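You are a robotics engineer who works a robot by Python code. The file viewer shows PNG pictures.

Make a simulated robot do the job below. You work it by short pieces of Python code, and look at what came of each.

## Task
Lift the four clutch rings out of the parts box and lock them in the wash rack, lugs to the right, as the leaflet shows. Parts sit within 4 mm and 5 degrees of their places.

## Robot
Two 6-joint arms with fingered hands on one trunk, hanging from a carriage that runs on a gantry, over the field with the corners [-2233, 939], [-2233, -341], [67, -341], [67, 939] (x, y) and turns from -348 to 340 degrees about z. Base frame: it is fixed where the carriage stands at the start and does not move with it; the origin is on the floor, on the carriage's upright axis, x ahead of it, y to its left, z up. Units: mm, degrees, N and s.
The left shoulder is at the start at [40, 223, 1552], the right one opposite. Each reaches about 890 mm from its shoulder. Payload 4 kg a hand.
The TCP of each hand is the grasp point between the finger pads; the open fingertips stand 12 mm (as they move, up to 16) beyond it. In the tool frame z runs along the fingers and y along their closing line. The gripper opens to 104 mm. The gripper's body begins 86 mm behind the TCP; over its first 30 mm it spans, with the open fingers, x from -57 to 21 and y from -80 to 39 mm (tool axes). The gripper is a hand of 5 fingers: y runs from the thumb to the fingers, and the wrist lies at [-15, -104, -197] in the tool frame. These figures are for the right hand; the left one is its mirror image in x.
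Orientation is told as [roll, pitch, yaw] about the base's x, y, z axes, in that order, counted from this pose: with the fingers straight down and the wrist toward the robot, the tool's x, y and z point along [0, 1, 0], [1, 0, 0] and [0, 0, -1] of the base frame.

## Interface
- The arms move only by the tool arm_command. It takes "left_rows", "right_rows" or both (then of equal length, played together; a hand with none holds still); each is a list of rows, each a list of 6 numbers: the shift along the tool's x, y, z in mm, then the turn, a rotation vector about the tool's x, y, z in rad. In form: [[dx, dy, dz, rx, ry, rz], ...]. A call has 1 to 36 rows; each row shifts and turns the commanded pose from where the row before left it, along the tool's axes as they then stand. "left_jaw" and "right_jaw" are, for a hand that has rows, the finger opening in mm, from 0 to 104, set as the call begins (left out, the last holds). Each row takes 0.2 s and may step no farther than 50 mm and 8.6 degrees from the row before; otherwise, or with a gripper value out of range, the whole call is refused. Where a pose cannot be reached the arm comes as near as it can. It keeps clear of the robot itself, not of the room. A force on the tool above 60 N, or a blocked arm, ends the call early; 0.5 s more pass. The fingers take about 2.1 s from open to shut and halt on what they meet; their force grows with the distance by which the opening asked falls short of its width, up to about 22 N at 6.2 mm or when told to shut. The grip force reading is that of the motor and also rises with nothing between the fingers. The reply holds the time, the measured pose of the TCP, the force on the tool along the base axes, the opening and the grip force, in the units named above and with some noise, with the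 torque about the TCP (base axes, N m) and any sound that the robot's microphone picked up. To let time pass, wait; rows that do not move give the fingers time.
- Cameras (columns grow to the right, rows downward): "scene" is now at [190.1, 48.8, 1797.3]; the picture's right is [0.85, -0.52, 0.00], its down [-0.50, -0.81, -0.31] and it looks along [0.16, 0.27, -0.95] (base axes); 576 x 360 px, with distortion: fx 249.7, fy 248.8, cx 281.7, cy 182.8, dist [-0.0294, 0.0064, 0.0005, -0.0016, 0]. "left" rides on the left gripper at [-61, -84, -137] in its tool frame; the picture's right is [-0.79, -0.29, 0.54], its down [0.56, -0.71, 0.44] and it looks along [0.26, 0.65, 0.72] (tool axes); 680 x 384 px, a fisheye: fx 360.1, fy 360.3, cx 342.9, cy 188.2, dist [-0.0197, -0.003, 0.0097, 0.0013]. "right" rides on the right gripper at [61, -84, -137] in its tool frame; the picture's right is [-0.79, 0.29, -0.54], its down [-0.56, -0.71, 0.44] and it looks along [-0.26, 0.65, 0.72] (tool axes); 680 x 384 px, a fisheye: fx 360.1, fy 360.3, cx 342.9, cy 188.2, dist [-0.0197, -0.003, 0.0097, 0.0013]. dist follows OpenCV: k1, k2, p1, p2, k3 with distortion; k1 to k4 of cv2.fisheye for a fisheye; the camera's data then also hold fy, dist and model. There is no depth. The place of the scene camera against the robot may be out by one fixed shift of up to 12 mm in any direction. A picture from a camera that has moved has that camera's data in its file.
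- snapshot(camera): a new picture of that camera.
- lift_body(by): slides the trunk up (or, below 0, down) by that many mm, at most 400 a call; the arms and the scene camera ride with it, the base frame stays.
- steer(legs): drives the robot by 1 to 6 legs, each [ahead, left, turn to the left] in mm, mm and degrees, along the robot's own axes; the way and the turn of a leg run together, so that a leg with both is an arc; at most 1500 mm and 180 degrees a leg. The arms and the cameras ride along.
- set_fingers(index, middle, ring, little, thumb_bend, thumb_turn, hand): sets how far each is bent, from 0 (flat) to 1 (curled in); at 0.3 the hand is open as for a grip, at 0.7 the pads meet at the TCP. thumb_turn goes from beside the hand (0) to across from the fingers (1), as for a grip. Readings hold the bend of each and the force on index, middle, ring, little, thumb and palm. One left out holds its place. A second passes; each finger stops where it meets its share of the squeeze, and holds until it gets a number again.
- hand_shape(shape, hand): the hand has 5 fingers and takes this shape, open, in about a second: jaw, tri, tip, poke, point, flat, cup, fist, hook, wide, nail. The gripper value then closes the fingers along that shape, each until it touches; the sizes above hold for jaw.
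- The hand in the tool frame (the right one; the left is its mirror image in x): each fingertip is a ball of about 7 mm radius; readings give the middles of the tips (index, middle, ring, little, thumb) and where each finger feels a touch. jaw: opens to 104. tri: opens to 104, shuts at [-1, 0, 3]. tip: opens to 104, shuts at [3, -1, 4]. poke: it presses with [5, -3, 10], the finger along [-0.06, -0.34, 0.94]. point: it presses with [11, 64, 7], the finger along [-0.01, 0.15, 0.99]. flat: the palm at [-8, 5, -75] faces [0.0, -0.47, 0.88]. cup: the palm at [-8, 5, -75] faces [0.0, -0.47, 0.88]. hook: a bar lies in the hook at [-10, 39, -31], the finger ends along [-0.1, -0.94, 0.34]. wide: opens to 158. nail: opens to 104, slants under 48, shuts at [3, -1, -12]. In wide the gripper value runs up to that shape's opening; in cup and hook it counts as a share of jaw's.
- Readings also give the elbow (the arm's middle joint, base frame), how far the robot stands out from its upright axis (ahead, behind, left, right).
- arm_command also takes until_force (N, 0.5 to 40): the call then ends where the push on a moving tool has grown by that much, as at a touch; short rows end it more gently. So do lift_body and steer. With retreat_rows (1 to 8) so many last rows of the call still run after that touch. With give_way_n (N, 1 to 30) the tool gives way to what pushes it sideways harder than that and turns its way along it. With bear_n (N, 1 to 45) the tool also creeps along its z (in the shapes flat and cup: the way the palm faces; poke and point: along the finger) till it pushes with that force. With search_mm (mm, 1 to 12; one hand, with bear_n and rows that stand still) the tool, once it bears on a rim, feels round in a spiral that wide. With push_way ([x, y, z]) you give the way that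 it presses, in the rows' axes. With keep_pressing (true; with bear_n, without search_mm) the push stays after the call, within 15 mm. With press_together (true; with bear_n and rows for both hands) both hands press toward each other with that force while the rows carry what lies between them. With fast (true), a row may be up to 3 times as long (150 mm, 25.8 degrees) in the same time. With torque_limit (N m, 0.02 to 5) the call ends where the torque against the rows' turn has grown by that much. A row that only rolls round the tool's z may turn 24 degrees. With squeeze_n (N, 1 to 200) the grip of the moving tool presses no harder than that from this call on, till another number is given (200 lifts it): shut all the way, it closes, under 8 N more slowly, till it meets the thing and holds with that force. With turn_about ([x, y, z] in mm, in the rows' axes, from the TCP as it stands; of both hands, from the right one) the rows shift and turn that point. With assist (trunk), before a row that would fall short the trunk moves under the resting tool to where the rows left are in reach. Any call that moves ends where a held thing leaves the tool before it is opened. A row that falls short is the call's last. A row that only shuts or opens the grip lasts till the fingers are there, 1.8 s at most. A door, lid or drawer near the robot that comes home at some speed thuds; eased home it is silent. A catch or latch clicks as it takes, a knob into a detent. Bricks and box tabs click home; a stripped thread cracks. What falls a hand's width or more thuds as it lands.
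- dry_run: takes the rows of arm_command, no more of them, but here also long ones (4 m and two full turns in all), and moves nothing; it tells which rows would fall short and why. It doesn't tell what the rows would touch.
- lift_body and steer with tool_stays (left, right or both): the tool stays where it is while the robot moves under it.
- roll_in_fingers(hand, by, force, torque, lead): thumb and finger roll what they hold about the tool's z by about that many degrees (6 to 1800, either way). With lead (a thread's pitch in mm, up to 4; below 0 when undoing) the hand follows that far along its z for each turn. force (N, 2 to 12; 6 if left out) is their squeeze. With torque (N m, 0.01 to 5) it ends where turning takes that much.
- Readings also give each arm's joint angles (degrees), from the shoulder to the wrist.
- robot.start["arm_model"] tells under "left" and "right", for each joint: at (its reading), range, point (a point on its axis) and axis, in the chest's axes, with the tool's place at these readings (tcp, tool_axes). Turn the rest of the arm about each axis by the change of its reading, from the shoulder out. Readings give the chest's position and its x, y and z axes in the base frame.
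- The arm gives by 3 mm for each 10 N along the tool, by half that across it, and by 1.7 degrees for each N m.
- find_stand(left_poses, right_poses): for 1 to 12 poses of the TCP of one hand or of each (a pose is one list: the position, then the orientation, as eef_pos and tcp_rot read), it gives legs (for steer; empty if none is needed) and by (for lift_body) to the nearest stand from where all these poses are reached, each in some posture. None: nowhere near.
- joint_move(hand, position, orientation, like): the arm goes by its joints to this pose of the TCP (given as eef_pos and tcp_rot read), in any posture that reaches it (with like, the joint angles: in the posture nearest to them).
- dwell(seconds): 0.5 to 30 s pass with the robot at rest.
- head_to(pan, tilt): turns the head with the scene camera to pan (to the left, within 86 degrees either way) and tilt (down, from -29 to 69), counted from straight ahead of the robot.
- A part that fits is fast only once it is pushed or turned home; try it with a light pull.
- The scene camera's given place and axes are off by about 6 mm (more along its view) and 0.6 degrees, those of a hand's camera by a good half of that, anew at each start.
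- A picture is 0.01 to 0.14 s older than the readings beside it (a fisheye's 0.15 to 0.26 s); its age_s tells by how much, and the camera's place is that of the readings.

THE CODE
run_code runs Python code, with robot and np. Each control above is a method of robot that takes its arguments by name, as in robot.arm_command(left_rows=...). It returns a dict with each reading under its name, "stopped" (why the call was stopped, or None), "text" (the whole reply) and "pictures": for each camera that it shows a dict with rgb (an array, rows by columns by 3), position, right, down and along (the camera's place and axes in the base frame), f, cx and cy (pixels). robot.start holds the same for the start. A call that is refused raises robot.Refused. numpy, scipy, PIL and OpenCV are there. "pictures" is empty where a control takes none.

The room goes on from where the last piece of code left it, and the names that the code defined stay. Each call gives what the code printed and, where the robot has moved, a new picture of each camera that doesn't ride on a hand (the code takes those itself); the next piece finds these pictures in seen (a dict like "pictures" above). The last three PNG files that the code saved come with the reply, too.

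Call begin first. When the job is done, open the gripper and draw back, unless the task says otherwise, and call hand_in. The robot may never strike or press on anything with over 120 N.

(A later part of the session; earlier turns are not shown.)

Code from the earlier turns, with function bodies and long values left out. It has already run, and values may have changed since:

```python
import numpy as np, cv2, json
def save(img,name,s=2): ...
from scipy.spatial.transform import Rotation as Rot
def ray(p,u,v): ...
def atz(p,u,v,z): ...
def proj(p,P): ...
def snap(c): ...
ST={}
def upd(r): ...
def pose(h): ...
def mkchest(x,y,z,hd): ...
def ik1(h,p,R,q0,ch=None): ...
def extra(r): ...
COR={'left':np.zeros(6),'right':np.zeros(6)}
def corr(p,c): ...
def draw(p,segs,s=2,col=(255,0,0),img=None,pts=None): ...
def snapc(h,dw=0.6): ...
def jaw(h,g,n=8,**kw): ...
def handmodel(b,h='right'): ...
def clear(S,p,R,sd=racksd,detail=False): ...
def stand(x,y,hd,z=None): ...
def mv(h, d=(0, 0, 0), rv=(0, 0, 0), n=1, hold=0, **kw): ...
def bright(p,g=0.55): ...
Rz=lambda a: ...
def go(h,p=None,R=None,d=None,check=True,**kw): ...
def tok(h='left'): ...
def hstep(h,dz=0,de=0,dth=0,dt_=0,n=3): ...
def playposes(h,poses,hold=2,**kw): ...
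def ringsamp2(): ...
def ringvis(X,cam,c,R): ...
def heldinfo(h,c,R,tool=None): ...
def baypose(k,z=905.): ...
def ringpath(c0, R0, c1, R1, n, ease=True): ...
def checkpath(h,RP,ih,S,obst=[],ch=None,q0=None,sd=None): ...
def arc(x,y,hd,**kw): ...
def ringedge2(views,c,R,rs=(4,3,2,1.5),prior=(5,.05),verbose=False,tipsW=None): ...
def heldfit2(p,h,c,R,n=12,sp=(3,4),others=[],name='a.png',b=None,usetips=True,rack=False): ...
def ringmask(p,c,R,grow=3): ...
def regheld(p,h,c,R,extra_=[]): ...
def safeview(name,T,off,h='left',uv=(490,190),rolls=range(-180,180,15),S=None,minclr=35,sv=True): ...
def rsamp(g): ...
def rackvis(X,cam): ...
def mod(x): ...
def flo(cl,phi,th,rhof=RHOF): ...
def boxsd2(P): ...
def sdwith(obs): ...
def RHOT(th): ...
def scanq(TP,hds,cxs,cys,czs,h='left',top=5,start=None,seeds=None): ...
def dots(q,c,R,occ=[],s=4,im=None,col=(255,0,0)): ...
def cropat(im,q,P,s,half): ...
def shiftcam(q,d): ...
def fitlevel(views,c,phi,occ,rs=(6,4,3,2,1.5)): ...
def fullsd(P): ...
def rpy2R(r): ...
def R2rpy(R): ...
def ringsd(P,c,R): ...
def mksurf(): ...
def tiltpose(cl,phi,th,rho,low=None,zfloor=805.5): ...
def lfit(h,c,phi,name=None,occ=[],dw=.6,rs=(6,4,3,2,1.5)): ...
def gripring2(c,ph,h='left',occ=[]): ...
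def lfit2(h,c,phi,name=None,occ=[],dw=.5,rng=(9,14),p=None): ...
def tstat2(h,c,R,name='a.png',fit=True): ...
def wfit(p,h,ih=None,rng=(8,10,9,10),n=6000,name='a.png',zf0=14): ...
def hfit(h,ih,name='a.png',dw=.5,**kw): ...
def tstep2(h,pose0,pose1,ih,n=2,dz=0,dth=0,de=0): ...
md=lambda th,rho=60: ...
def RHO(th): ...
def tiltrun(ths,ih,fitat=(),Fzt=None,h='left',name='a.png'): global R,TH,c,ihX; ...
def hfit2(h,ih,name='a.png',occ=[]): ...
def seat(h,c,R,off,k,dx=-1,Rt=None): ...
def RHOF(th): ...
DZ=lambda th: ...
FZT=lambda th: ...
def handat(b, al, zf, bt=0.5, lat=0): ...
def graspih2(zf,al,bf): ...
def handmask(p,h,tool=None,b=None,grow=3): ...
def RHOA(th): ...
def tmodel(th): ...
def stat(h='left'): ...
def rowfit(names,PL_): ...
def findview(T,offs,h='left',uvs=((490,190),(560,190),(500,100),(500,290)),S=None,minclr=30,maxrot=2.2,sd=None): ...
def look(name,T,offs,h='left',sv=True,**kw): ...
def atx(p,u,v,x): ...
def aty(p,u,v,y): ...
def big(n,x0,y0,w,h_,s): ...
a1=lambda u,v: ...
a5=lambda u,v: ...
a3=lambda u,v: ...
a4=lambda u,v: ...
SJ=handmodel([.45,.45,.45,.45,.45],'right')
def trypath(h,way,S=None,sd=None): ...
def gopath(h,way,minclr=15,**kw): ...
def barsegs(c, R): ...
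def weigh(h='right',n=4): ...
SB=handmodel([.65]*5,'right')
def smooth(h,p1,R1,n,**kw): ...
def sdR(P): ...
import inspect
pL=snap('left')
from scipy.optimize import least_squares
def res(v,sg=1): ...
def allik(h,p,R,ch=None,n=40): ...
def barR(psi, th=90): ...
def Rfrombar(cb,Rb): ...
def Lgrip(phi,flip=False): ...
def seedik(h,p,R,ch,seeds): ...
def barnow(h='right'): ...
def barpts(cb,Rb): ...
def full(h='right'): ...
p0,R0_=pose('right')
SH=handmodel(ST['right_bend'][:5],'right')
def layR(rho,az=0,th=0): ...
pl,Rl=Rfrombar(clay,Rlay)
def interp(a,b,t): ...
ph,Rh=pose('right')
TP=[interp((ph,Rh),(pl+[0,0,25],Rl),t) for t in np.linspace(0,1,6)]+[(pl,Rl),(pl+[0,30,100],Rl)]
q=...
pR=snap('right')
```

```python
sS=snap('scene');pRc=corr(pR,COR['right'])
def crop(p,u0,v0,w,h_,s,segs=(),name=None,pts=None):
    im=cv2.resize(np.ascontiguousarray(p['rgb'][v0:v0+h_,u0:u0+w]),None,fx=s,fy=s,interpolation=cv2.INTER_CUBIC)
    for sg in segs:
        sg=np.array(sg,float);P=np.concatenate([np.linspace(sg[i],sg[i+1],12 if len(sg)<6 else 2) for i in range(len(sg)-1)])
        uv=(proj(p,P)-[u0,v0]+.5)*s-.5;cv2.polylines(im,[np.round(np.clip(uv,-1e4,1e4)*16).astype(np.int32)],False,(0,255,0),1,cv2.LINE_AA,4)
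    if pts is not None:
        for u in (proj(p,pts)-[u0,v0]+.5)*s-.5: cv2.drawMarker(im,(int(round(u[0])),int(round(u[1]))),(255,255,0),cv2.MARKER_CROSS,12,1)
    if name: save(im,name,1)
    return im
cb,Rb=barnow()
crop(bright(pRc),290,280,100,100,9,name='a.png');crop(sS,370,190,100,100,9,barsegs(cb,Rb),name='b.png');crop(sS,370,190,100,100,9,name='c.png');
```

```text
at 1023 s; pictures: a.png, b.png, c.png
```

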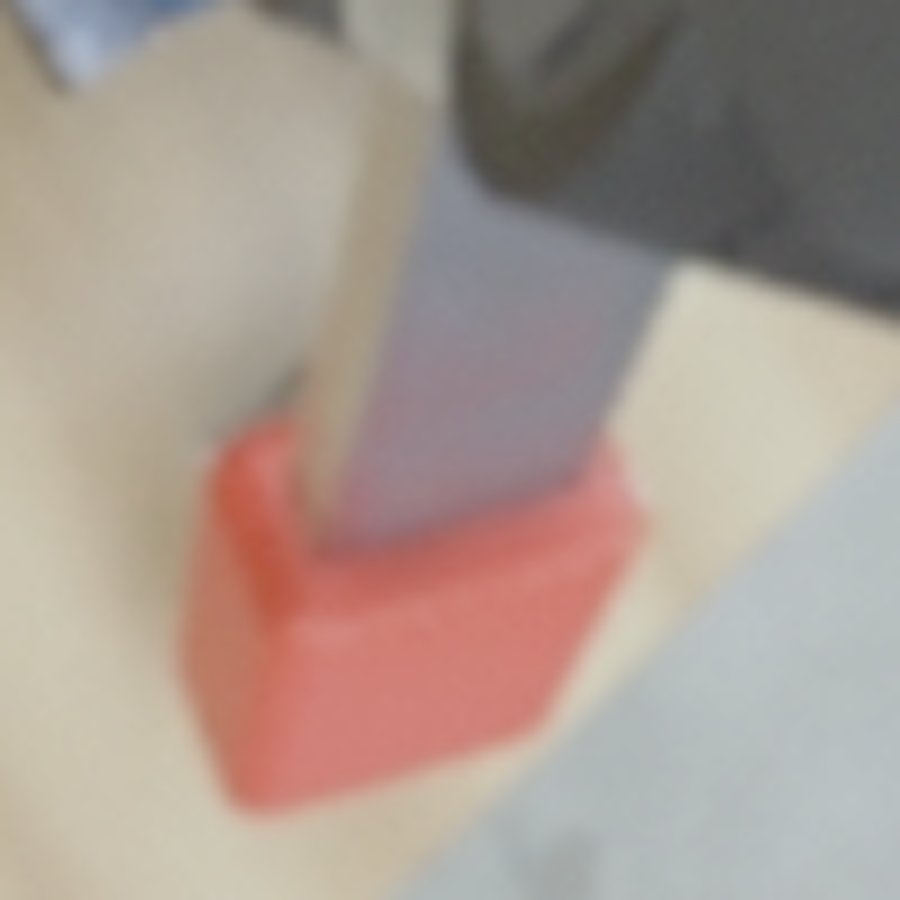

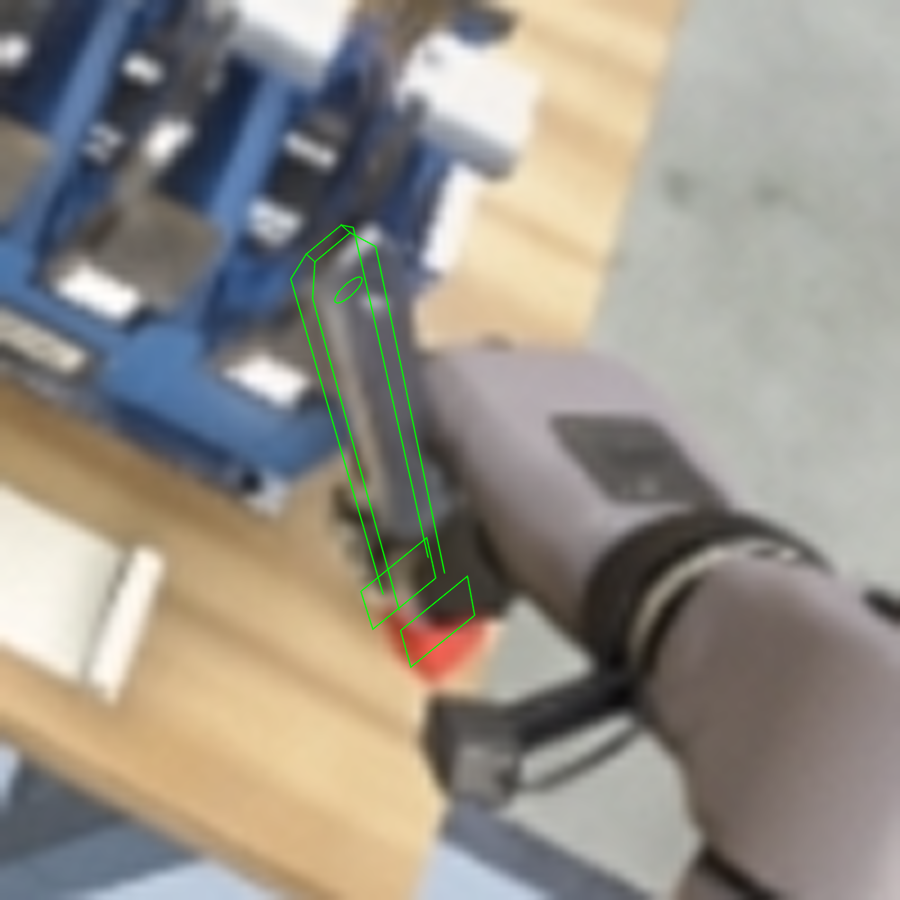

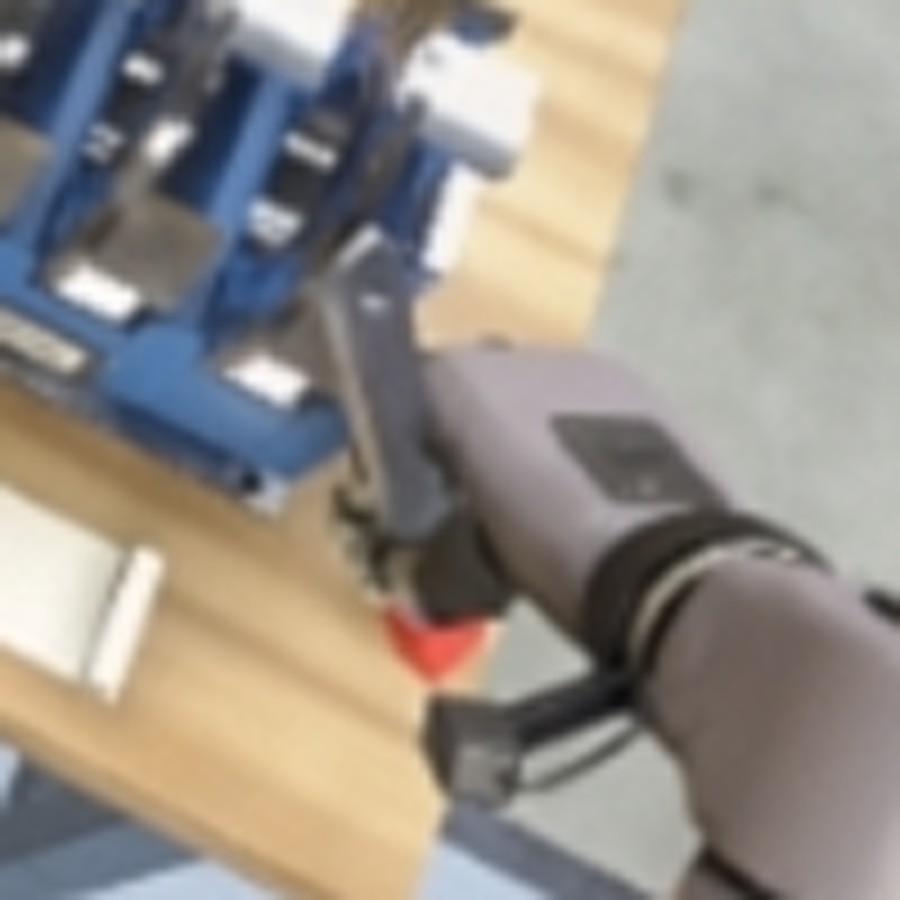

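```python
p0,R0_=pose('right')
TCH=np.array([(6,13,-50.6),(-12,.5,3.2),(-24,7.5,1.5),(0,-6.4,-5.5)])@R0_.T+p0
def boxs(B): 
    d=np.abs(B[:,1:])-[10.85,3.9];return np.linalg.norm(np.maximum(d,0),axis=1)+np.minimum(d.max(1),0)
def res(v):
    c=v[:3];R=Rot.from_rotvec(v[3:6]).as_matrix()
    P=np.array([(0,10.85,3.9),(0,-10.85,3.9),(0,10.85,-3.9),(0,16,9.5),(0,-16,9.5),(0,16,-9.5),(-56,16,9.5),(-56,-16,9.5),(-56,16,-9.5)],float)
    U=np.array([(325.1,341.2),(354,333.1),(322.1,334),(320.7,350.7),(362,337.6),(313.8,328.5),(316.8,371.6),(349.8,361),(309.2,353.4)],float)
    r=list(((proj(pRc,P@R.T+c)-U)*0.6).ravel())
    E=[((10.85,-3.9),[(398.5,0),(378.5,80),(350,200)]),((10.85,3.9),[(413,0),(391.5,95),(356,245)]),((-10.85,3.9),[(484,0),(456,82.5),(364.6,309)])]
    for (y,z),us in E:
        a=np.array([0,y,z])@R.T+c;d=R[:,0]
        n=np.cross(a-np.array(pRc['position']),d);n/=np.linalg.norm(n)
        for u in us:
            rr=np.array(ray(pRc,*u));r.append(360*np.dot(rr/np.linalg.norm(rr),n)*0.6)
    r+=list(boxs((TCH-c)@R)*.5)
    P=np.array([(306,0,3.9),(-56,16,9.5)],float)
    uv=proj(sS,P@R.T+c)-np.array([(370+372/9-.44,190+297/9-.44),(370+432/9-.44,190+686/9-.44)]);r+=list((uv[0]-1.3*uv[1])*.5)
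    return np.array(r)
s=least_squares(res,np.r_[cb,Rot.from_matrix(Rb).as_rotvec()],x_scale=[1,1,1,.01,.01,.01],loss='soft_l1')
print(res(s.x).round(1));c=s.x[:3];R=Rot.from_rotvec(s.x[3:]).as_matrix()
print('tcp in bar',(p0-c)@R,((TCH-c)@R).round(1));print('change',np.degrees(Rot.from_matrix(Rb.T@R).as_rotvec()))
TB=((c-p0)@R0_, R0_.T@R)
for rho in(35,45,55,65):
    Rb=layR(rho);pr,Rr=Rfrombar(np.zeros(3),Rb)
    print(rho,'bar low',barpts(np.zeros(3),Rb)[:136,2].min().round(1),{k:float(((v[:,:3]@Rr.T+pr)[:,2]-v[:,3]).min().round()) for k,v in SH.items()},(pr+Rr@[-15,-104,-197]).round(),Rr[:,1].round(2))
save(draw(bright(pRc),barsegs(c,R),2),'r.png',1)
```

```text
[ 0.1  0.9  0.2  0.3 -0.4 -0.7  0.2  0.8  1.2  0.4 -1.2 -0.4 -0.8  0.3
  1.1 -0.3 -0.9 -1.   1.  -0.5 -1.4 -0.9 -0.   2.1  0.7  0.1 -0.5  0.4
 -0.  -0.7  1.8  0.4  0.8]
tcp in bar [96.15 12.32 -8.58] [[144.5  -8.   -4.8]
 [ 87.8   4.5  -3.8]
 [ 84.2  -9.   -2.5]
 [100.5  14.5  -1.7]]
change [ 4.52 -0.44 -0.01]
35 bar low -9.4 {'index': -30.0, 'middle': -18.0, 'ring': -2.0, 'little': 22.0, 'thumb': -20.0, 'palm': -1.0, 'wrist': 12.0} [255.  85. 120.] [ 0.07 -0.95 -0.29]
45 bar low -10.4 {'index': -30.0, 'middle': -16.0, 'ring': -0.0, 'little': 24.0, 'thumb': -22.0, 'palm': 2.0, 'wrist': -6.0} [255. 105. 103.] [ 0.07 -0.99 -0.12]
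55 bar low -11.1 {'index': -29.0, 'middle': -15.0, 'ring': 2.0, 'little': 25.0, 'thumb': -24.0, 'palm': 4.0, 'wrist': -23.0} [255. 121.  84.] [ 0.07 -1.    0.05]
65 bar low -11.5 {'index': -27.0, 'middle': -13.0, 'ring': 4.0, 'little': 25.0, 'thumb': -26.0, 'palm': 3.0, 'wrist': -41.0} [255. 134.  61.] [ 0.07 -0.97  0.23]
at 1023 s; pictures: r.png
```

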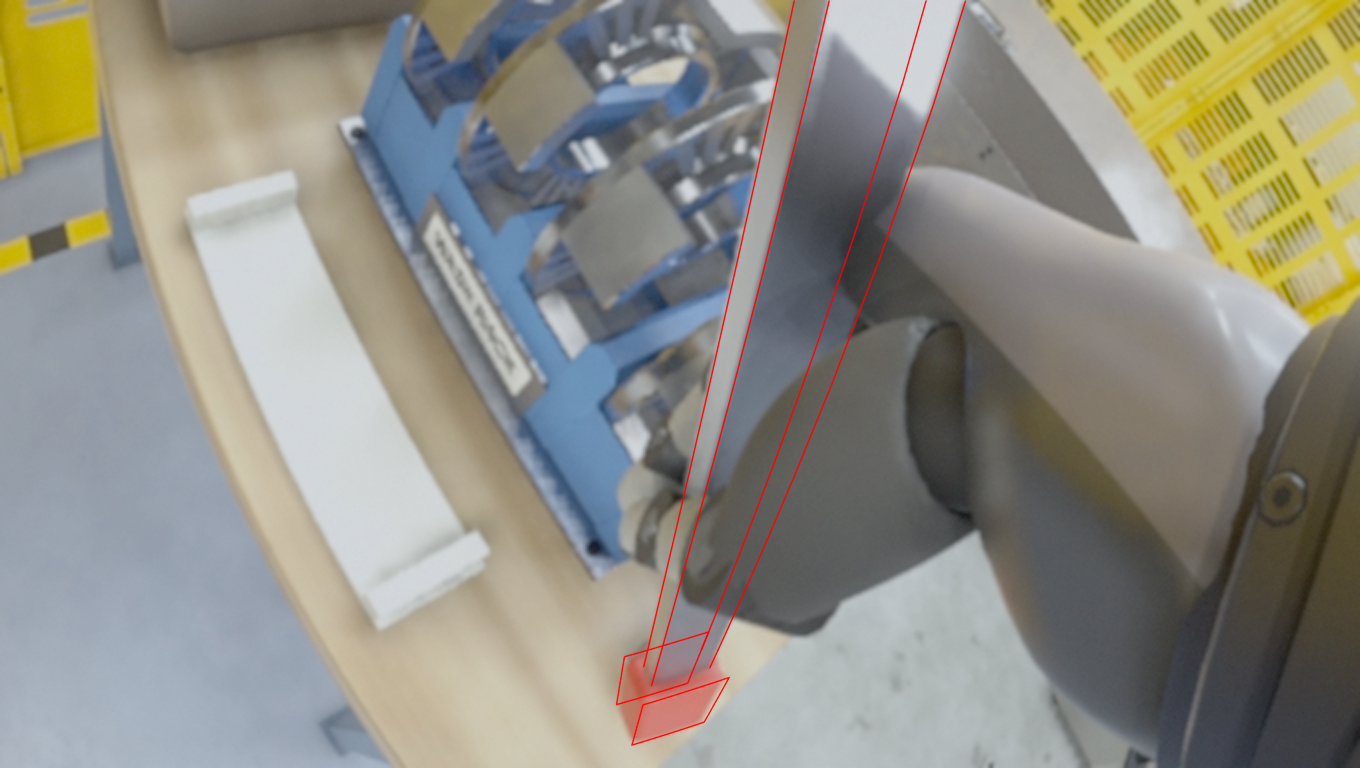

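```python
Rlay=layR(55);clay=np.array([-64,293,826.7])
pl,Rl=Rfrombar(clay,Rlay);print(pl,np.round(R2rpy(Rl)))
ph,Rh=pose('right')
for t in np.linspace(0,1,8):
    p,R=interp((ph,Rh),(pl+[0,0,25],Rl),t);P=barpts(p+R@TB[0],R@TB[1]);print(p.round(),fullsd(P).min().round(),clear(SH,p,R,fullsd).round())
print(trypath('right',[(pl+[0,0,25],Rl),(pl,Rl)],SH))
SB_keep=SB;SB=SH
try: smooth('right',pl+[0,0,25],Rl,28)
finally: SB=SB_keep
full();pR=snap('right');pRc=corr(pR,COR['right']);save(draw(bright(pRc),barsegs(*barnow()),2),'r.png',1)
sS=snap('scene');crop(sS,300,180,150,120,7,barsegs(*barnow()),name='b.png');
```

```text
[ 32.15 293.04 811.69] [-62.  -3. -86.]
[-25. 282. 980.] 44.0 59.0
[-17. 283. 959.] 36.0 52.0
[ -9. 285. 939.] 31.0 48.0
[ -1. 287. 918.] 29.0 42.0
[  8. 288. 898.] 28.0 41.0
[ 16. 290. 878.] 29.0 41.0
[ 24. 291. 857.] 31.0 43.0
[ 32. 293. 837.] 33.0 23.0
clr -2.0 err 0.0 jump 18 margin -0.2 [ 16.  -2.   0.  15. -77. -78.  79.]
(np.float64(-2.040628543270259), np.False_)
clr 23.0 err 0.0 jump 16 margin 11.0 [  8.  -3.   0.  33. -75. -81.  68.]
{'eef_pos': [30.6, 293.6, 837.9], 'tcp_rot': [-62.5, -3.3, -85.8], 'contact_force': [-0.1, 0.4, -5.6], 'moment': [0.01, -0.04, 0.0], 'finger_gap': 0.0, 'bend': [0.7, 0.71, 0.67, 0.72, 0.68, 1.0], 'finger forces': [4.3, 7.4, 7.7, 0.0, 28.4, 3.8], 'joint angles': [7.8, -2.8, 0.0, 34.1, -75.0, -80.9, 67.9], 'touch': [[6.6, 11.9, -50.6], [-11.3, 0.0, 2.7], [-24.0, 8.0, 2.4], None, [0.1, -5.9, -7.1]]}
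at 1029 s; pictures: scene, r.png, b.png
```

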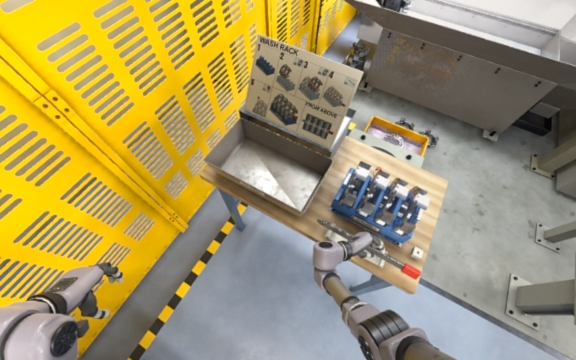

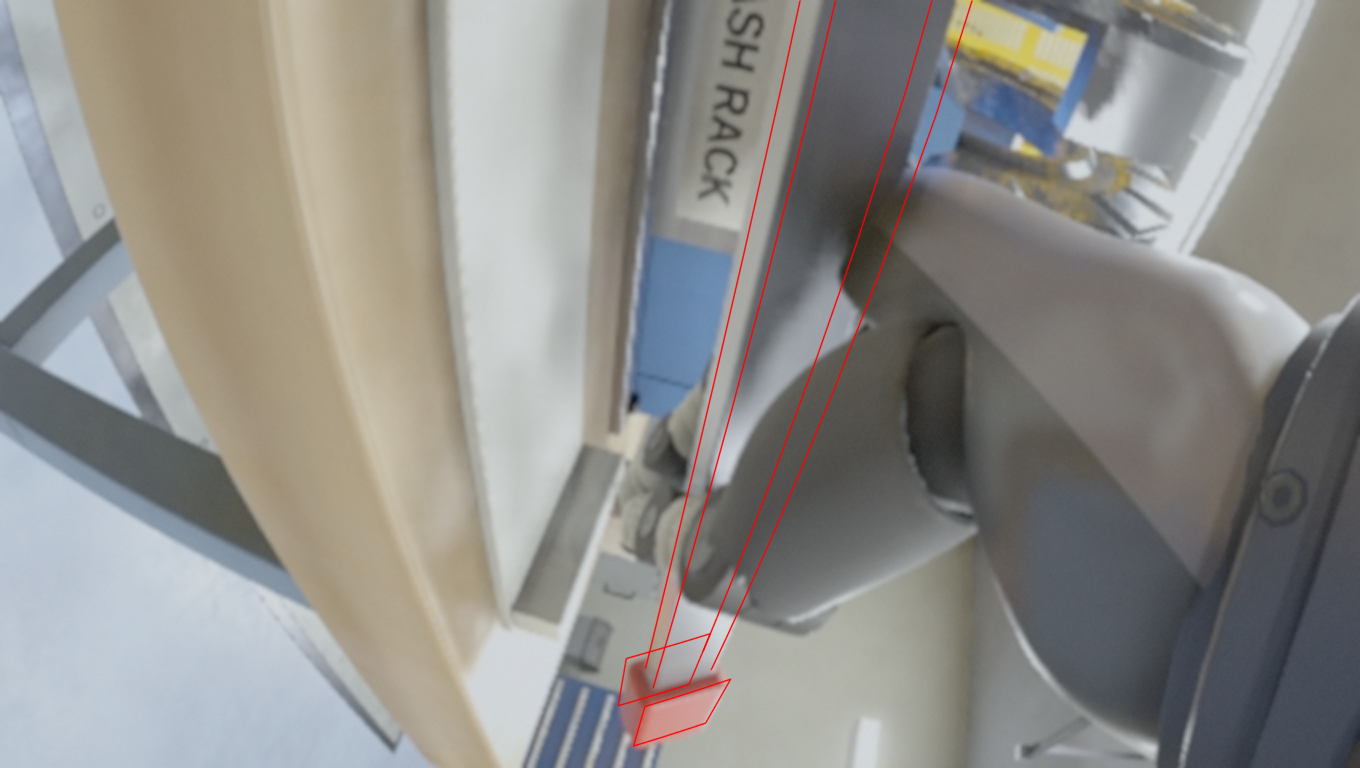

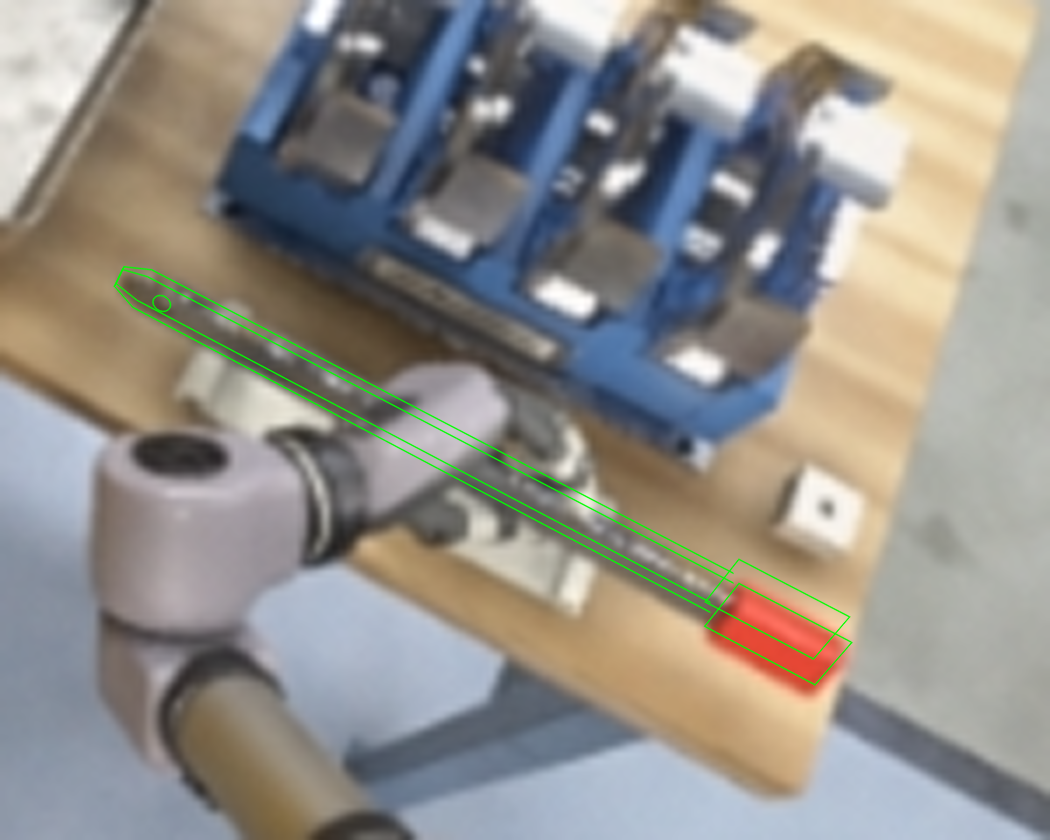

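```python
r=upd(robot.lift_body(by=-32.,until_force=3));print(r['stopped'],extra(r));full()
pR=snap('right');pRc=corr(pR,COR['right']);save(bright(pRc)['rgb'],'r.png',2);print(barnow()[0])
```

```text
the force on the tool changed by as much as was asked; the commanded pose is now the measured one []
{'eef_pos': [32.3, 293.3, 817.9], 'tcp_rot': [-62.5, -3.3, -85.8], 'contact_force': [-0.1, -0.2, -3.5], 'moment': [-0.02, -0.05, 0.02], 'finger_gap': 0.0, 'bend': [0.7, 0.71, 0.67, 0.72, 0.68, 1.0], 'finger forces': [4.2, 6.5, 8.3, 0.0, 30.0, 3.8], 'joint angles': [7.9, -2.7, 0.0, 33.9, -75.0, -80.8, 68.0], 'touch': [[6.0, 12.2, -50.7], [-11.8, 0.3, 3.2], [-24.1, 6.8, 2.3], None, [0.1, -5.7, -7.1]]}
[-63.83 293.18 833.04]
at 1031 s; pictures: scene, r.png
```

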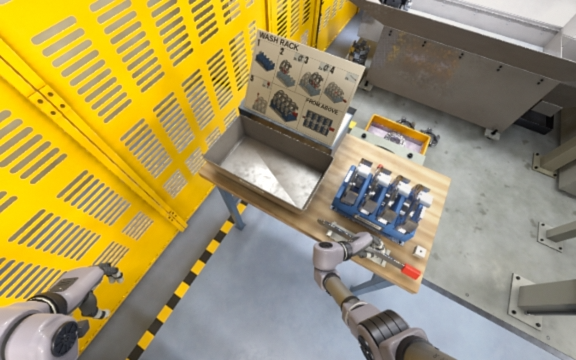

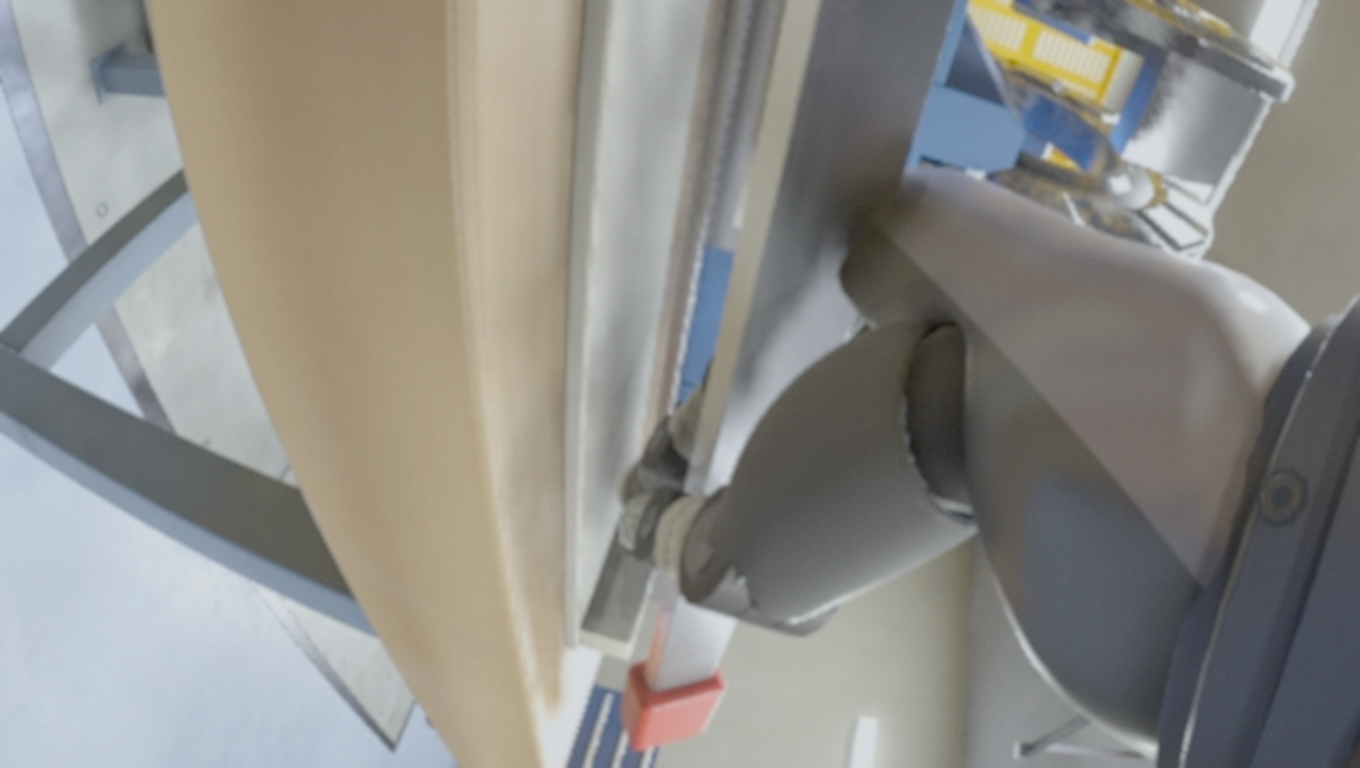

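```python
ims=[]
for g in(7,13,19):
    jaw('right',g,n=3);full();ims.append(bright(snap('right'))['rgb'][:,200:520])
save(np.hstack(ims),'r.png',1.7)
```

```text
{'eef_pos': [31.6, 293.5, 818.3], 'tcp_rot': [-62.6, -3.3, -85.8], 'contact_force': [-0.2, -1.4, 0.9], 'moment': [0.05, 0.05, -0.02], 'finger_gap': 5.0, 'bend': [0.71, 0.69, 0.69, 0.71, 0.64, 1.0], 'finger forces': [1.0, 1.0, 4.3, 0.0, 3.5, 0.0], 'joint angles': [8.0, -2.7, 0.0, 33.7, -75.1, -80.8, 68.0], 'touch': [[5.8, 12.0, -43.1], [-14.3, 4.6, 1.7], [-23.7, 5.9, 5.1], None, [-1.9, -9.3, 0.3]]}
{'eef_pos': [31.2, 293.8, 817.4], 'tcp_rot': [-62.5, -3.2, -85.9], 'contact_force': [-0.1, 0.6, 0.9], 'moment': [0.02, -0.01, -0.01], 'finger_gap': 11.4, 'bend': [0.71, 0.65, 0.66, 0.71, 0.64, 1.0], 'finger forces': [2.1, 1.4, 0.0, 0.1, 0.5, 0.0], 'joint angles': [8.0, -2.8, 0.0, 33.8, -75.0, -80.8, 68.0], 'touch': [[10.6, 5.8, 10.2], [-14.3, 10.6, 0.6], None, None, [-1.2, -7.1, 1.0]]}
{'eef_pos': [31.3, 293.9, 817.4], 'tcp_rot': [-62.6, -3.3, -85.9], 'contact_force': [0.1, 0.3, 0.8], 'moment': [0.04, 0.03, -0.01], 'finger_gap': 19.4, 'bend': [0.64, 0.58, 0.64, 0.64, 0.64, 1.0], 'finger forces': [5.2, 5.1, 0.0, 0.1, 5.8, 0.1], 'joint angles': [8.0, -2.8, 0.0, 33.6, -75.1, -80.9, 68.1], 'touch': [[8.5, 16.9, 4.0], [-10.3, 17.3, 4.6], None, None, [-1.2, -5.1, 1.1]]}
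at 1036 s; pictures: scene, r.png
```

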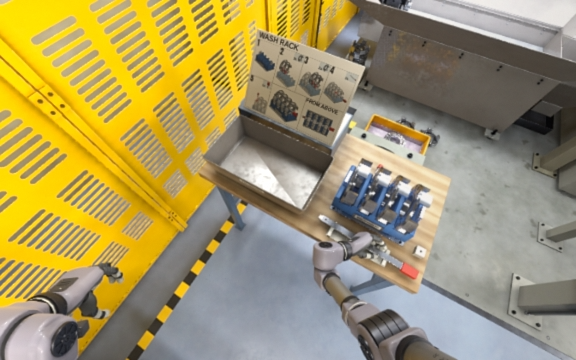

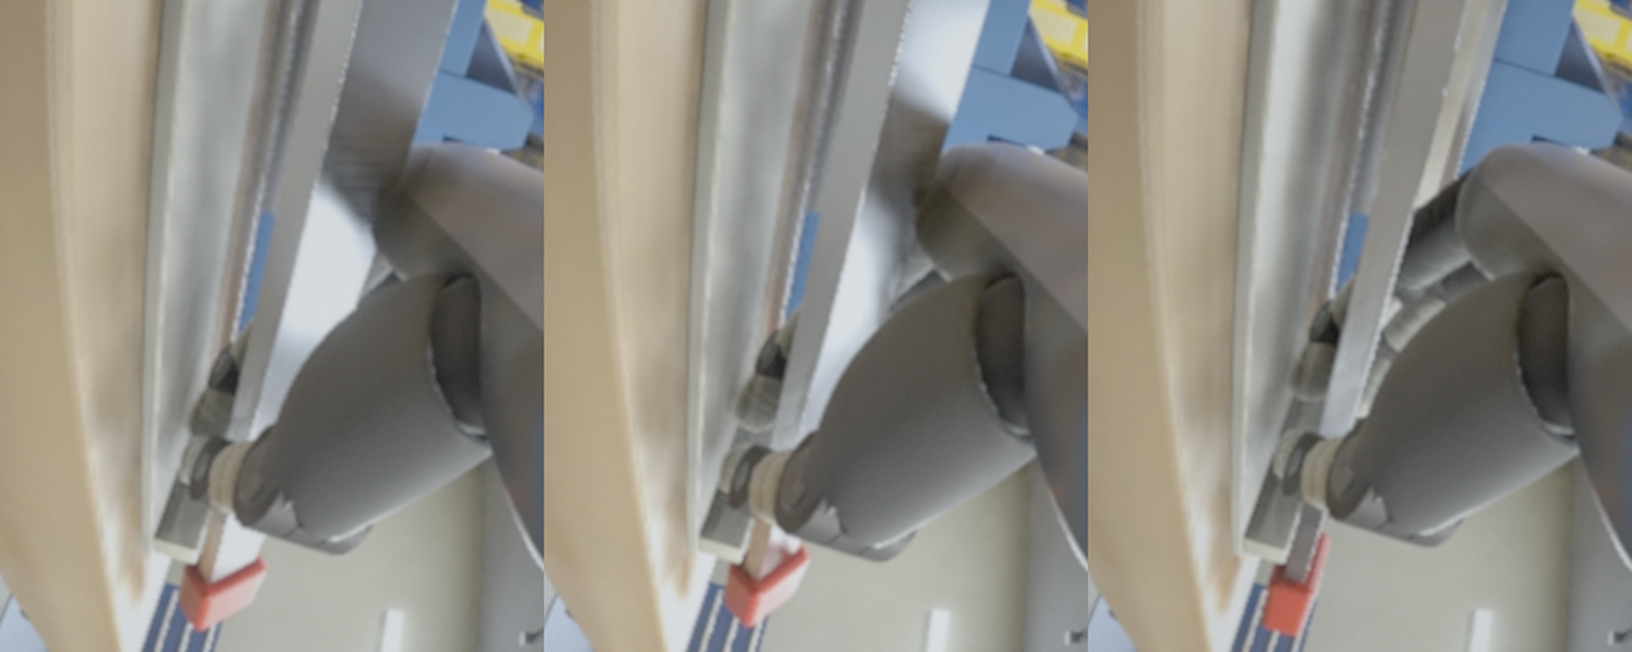

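```python
ims=[]
for g in(30,52):
    jaw('right',g,n=4);full();ims.append(bright(snap('right'))['rgb'][:,200:520])
save(np.hstack(ims),'r.png',2)
p,R=pose('right');S=handmodel(ST['right_bend'][:5],'right')
for k,v in S.items(): print(k,np.c_[v[:,:3]@R.T+p,v[:,3]][[0,len(v)//3,2*len(v)//3,-1]].round().tolist())
sS=snap('scene');crop(sS,300,180,150,120,7,name='b.png');
```

```text
{'eef_pos': [31.6, 293.5, 817.8], 'tcp_rot': [-62.5, -3.2, -85.9], 'contact_force': [-0.5, 1.0, 3.3], 'moment': [-0.04, 0.02, 0.01], 'finger_gap': 28.3, 'bend': [0.59, 0.56, 0.6, 0.6, 0.62, 1.0], 'finger forces': [1.8, 0.1, 0.0, 0.0, 0.0, 0.0], 'joint angles': [8.0, -2.8, 0.0, 33.8, -75.1, -80.9, 68.1], 'touch': [[11.0, 21.7, 10.7], None, None, None, None]}
{'eef_pos': [31.3, 293.3, 817.6], 'tcp_rot': [-62.5, -3.2, -85.9], 'contact_force': [0.2, -0.4, 0.5], 'moment': [-0.02, 0.02, 0.0], 'finger_gap': 51.6, 'bend': [0.5, 0.5, 0.5, 0.5, 0.5, 1.0], 'finger forces': [0.5, 0.1, 0.1, 0.0, 0.1, 0.0], 'joint angles': [8.0, -2.8, 0.0, 33.7, -75.1, -80.8, 68.1], 'touch': [[13.2, 32.1, 6.5], None, None, None, None]}
index [[107.0, 270.0, 846.0, 10.0], [79.0, 257.0, 832.0, 9.0], [51.0, 251.0, 818.0, 8.0], [34.0, 260.0, 809.0, 7.0]]
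middle [[98.0, 268.0, 864.0, 10.0], [71.0, 249.0, 851.0, 9.0], [42.0, 244.0, 835.0, 8.0], [26.0, 260.0, 826.0, 7.0]]
ring [[92.0, 274.0, 883.0, 10.0], [65.0, 259.0, 868.0, 9.0], [36.0, 254.0, 854.0, 8.0], [21.0, 260.0, 845.0, 7.0]]
little [[87.0, 285.0, 899.0, 9.0], [62.0, 273.0, 887.0, 8.0], [37.0, 265.0, 876.0, 7.0], [21.0, 261.0, 869.0, 7.0]]
thumb [[116.0, 327.0, 849.0, 12.0], [87.0, 336.0, 835.0, 11.0], [56.0, 338.0, 824.0, 9.0], [27.0, 326.0, 814.0, 8.0]]
palm [[110.0, 281.0, 848.0, 11.0], [107.0, 300.0, 866.0, 13.0], [111.0, 334.0, 882.0, 15.0], [115.0, 354.0, 891.0, 17.0]]
wrist [[139.0, 363.0, 890.0, 33.0], [170.0, 394.0, 905.0, 40.0], [155.0, 383.0, 851.0, 10.0], [179.0, 395.0, 824.0, 15.0]]
at 1040 s; pictures: scene, r.png, b.png
```

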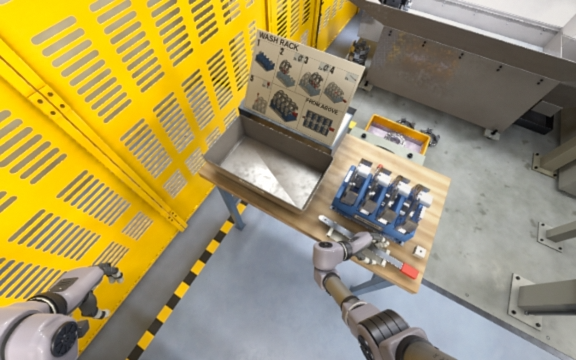

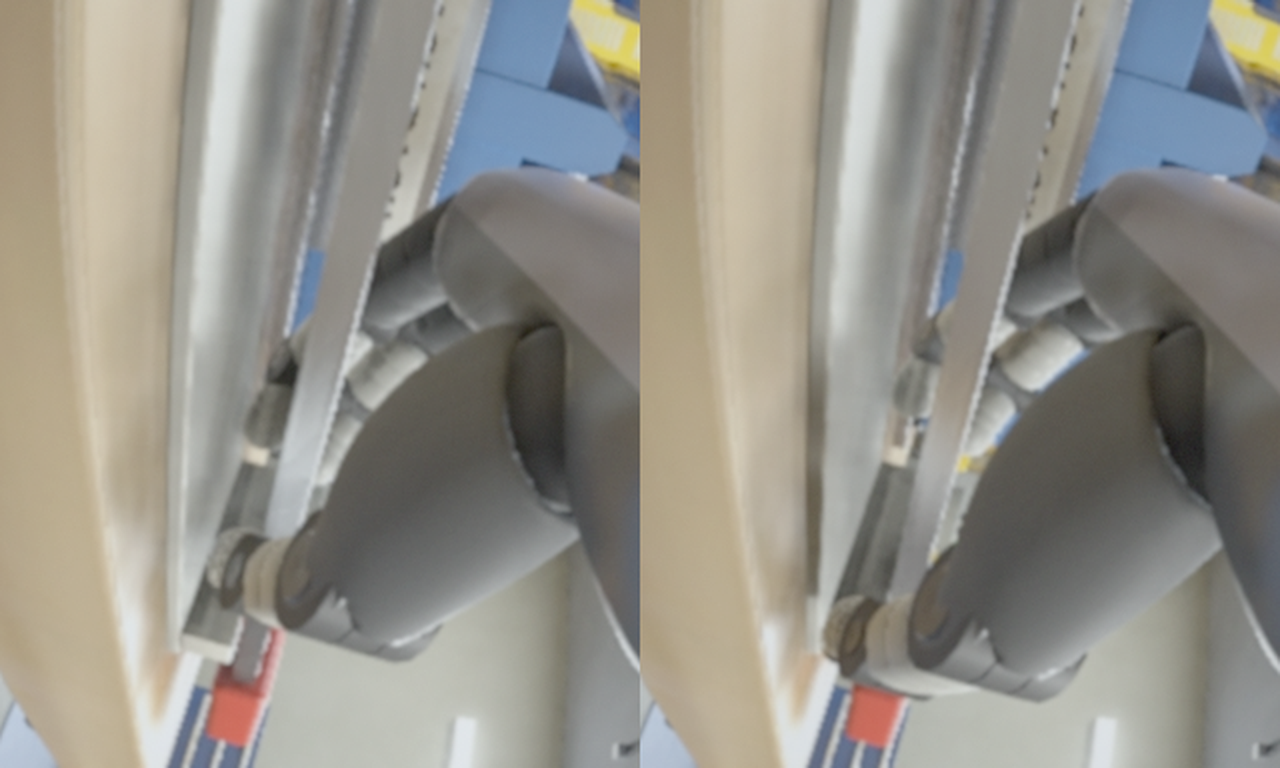

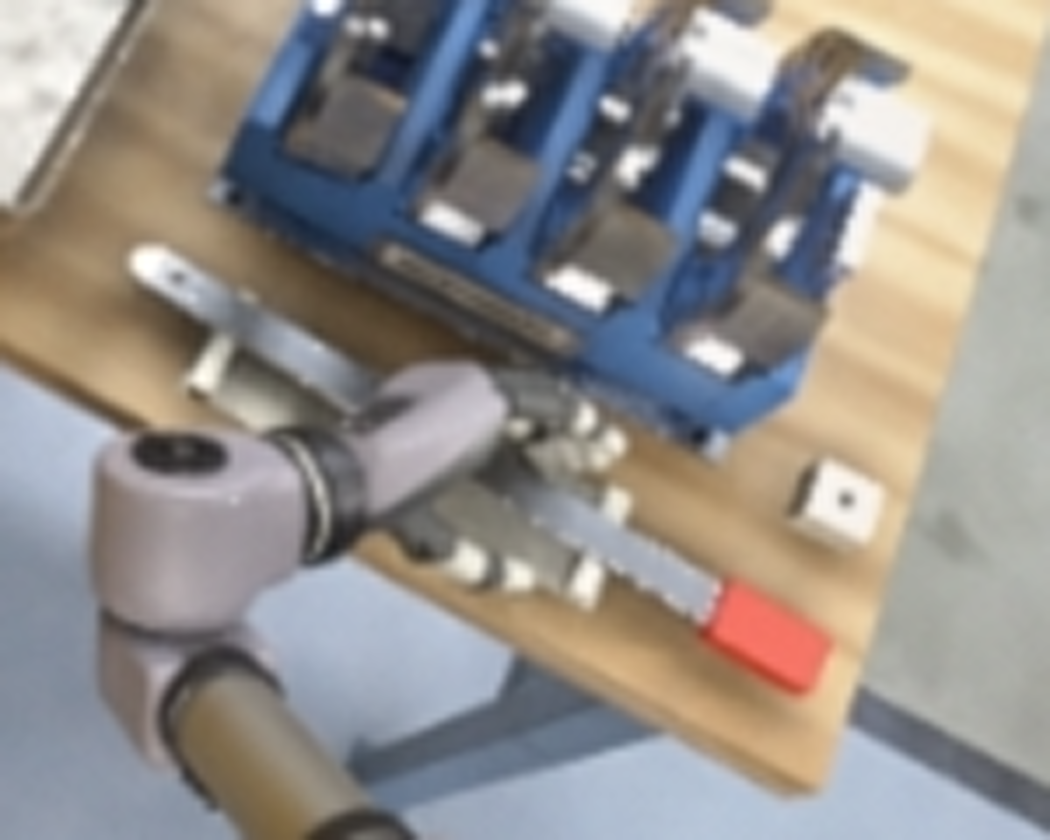

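```python
mv('right',(0,-8,1.5),n=2);mv('right',(0,0,30),n=4,hold=1);full()
go('right',d=(-10,0,70))
p,R=pose('right')
gopath('right',[(np.array([-20,290,1000.]),rpy2R((0,0,-70)))],S=SJ,minclr=15)
pR=snapc('right');save(bright(pR)['rgb'],'r.png',2)
```

```text
{'eef_pos': [31.3, 287.3, 848.4], 'tcp_rot': [-62.5, -3.2, -85.8], 'contact_force': [-0.5, 0.9, -0.7], 'moment': [0.01, 0.0, 0.0], 'finger_gap': 51.8, 'bend': [0.5, 0.5, 0.5, 0.5, 0.5, 1.0], 'finger forces': [0.0, 0.1, 0.0, 0.1, 0.0, 0.0], 'joint angles': [3.8, -2.5, 0.0, 46.6, -73.8, -82.8, 59.5], 'touch': [[13.2, 32.1, 6.5], None, None, None, None]}
right pos [21.4, 287.2, 919.1] rot [-62.5, -3.1, -85.8] F [-0.2, -0.1, 0.3] M [0.05, -0.01, 0.02] gap 51.8 gf 0.1 J [-3.6, -2.4, 0.0, 69.5, -72.5, -87.0, 44.6] stopped None
clr 24.3 err 0.0 jump 23 margin 10.3 [-56.  57.   0. 126. -11. -52.  89.]
right pos [-19.5, 290.3, 1001.1] rot [0.1, 0.0, -70.1] F [0.3, 0.1, 0.4] M [-0.03, -0.02, -0.03] gap 51.8 gf 0.1 J [-55.3, 56.2, 0.0, 126.3, -10.8, -52.4, 88.7] stopped None
at 1046 s; pictures: scene, r.png
```

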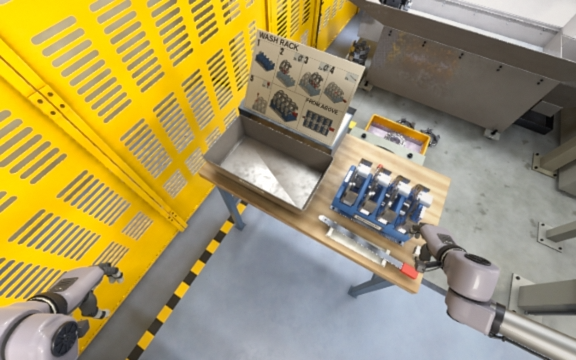

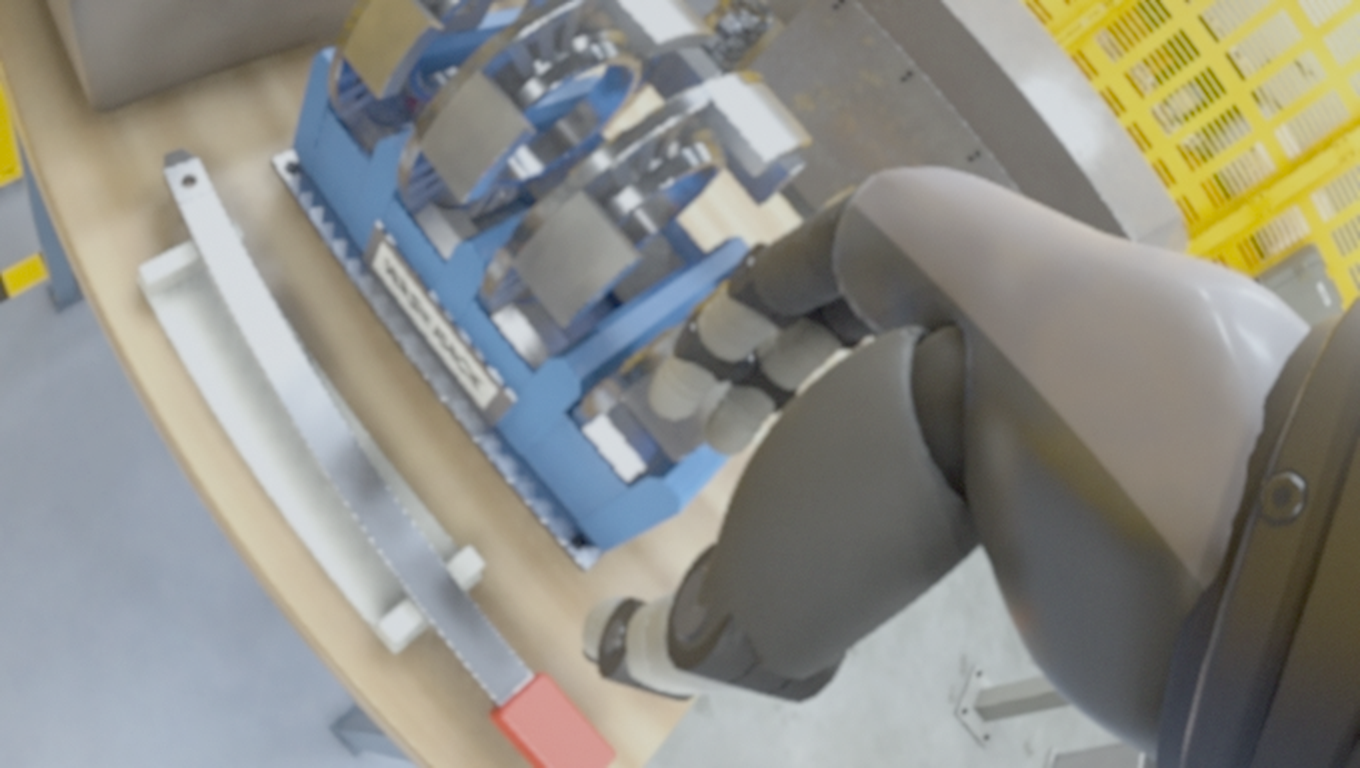

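```python
hole=atz(pR,189/2-.25,181/2-.25,823.3);a=atz(pR,503/2,705/2,823.3);b=atz(pR,535/2,677/2,823.3);print(hole,a,b,np.linalg.norm(hole-(a+b)/2))
def camtool(h):
    sg=1 if h=='right' else -1
    return dict(position=np.array([61.*sg,-84,-137]),right=np.array([-.79,.29*sg,-.54*sg]),down=np.array([-.56*sg,-.71,.44]),along=np.array([-.26*sg,.65,.72]))
def vis(h,S,X):
    cp=camtool(h);c=cp['position'];A=np.concatenate([v for k,v in S.items() if k!='wrist'])
    d=X-c;L=np.linalg.norm(d);d=d/L;t=np.clip((A[:,:3]-c)@d,0,L);m=(np.linalg.norm(c+t[:,None]*d-A[:,:3],axis=1)-A[:,3]).min()
    q=dict(pL if h=='left' else pR);q.update(cp);return round(m,1),proj(q,X[None])[0].round().tolist()
ST3=handmodel([.61,.61,1,1,.61],'left')
for tilt in(-30,0,20,35,50,65):
    t=np.radians(tilt);print(tilt,[(d,vis('left',ST3,np.array([d*np.cos(t),0,3+d*np.sin(t)]))) for d in(40,70,100,140)])
print(ST['left_bend'],ST['left_fingertips'])
```

```text
[245.56 272.41 823.3 ] [-59.67 301.73 823.3 ] [-61.22 280.84 823.3 ] 306.58704827102383
-30 [(40, (np.float64(-7.0), [270.0, 286.0])), (70, (np.float64(0.5), [213.0, 300.0])), (100, (np.float64(-7.0), [161.0, 312.0])), (140, (np.float64(-13.7), [102.0, 324.0]))]
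0 [(40, (np.float64(-6.5), [289.0, 299.0])), (70, (np.float64(3.8), [251.0, 321.0])), (100, (np.float64(4.8), [219.0, 339.0])), (140, (np.float64(1.0), [185.0, 357.0]))]
20 [(40, (np.float64(-8.2), [308.0, 303.0])), (70, (np.float64(1.0), [284.0, 325.0])), (100, (np.float64(8.1), [264.0, 344.0])), (140, (np.float64(10.3), [243.0, 363.0]))]
35 [(40, (np.float64(-7.9), [324.0, 302.0])), (70, (np.float64(-2.8), [310.0, 324.0])), (100, (np.float64(3.6), [299.0, 342.0])), (140, (np.float64(10.0), [287.0, 360.0]))]
50 [(40, (np.float64(-5.8), [342.0, 300.0])), (70, (np.float64(-4.8), [337.0, 320.0])), (100, (np.float64(0.5), [334.0, 336.0])), (140, (np.float64(5.4), [330.0, 352.0]))]
65 [(40, (np.float64(-5.5), [359.0, 295.0])), (70, (np.float64(-4.6), [364.0, 312.0])), (100, (np.float64(-0.0), [369.0, 325.0])), (140, (np.float64(5.7), [373.0, 340.0]))]
[0.48, 0.48, 0.95, 0.96, 0.49, 1.0] [[-8.9, 35.8, 3.8], [10.5, 36.3, 4.6], [26.6, -7.1, -55.1], [41.1, -10.0, -60.9], [-0.1, -37.7, 2.7]]
at 1046 s; pictures: none, as the robot has not moved
```

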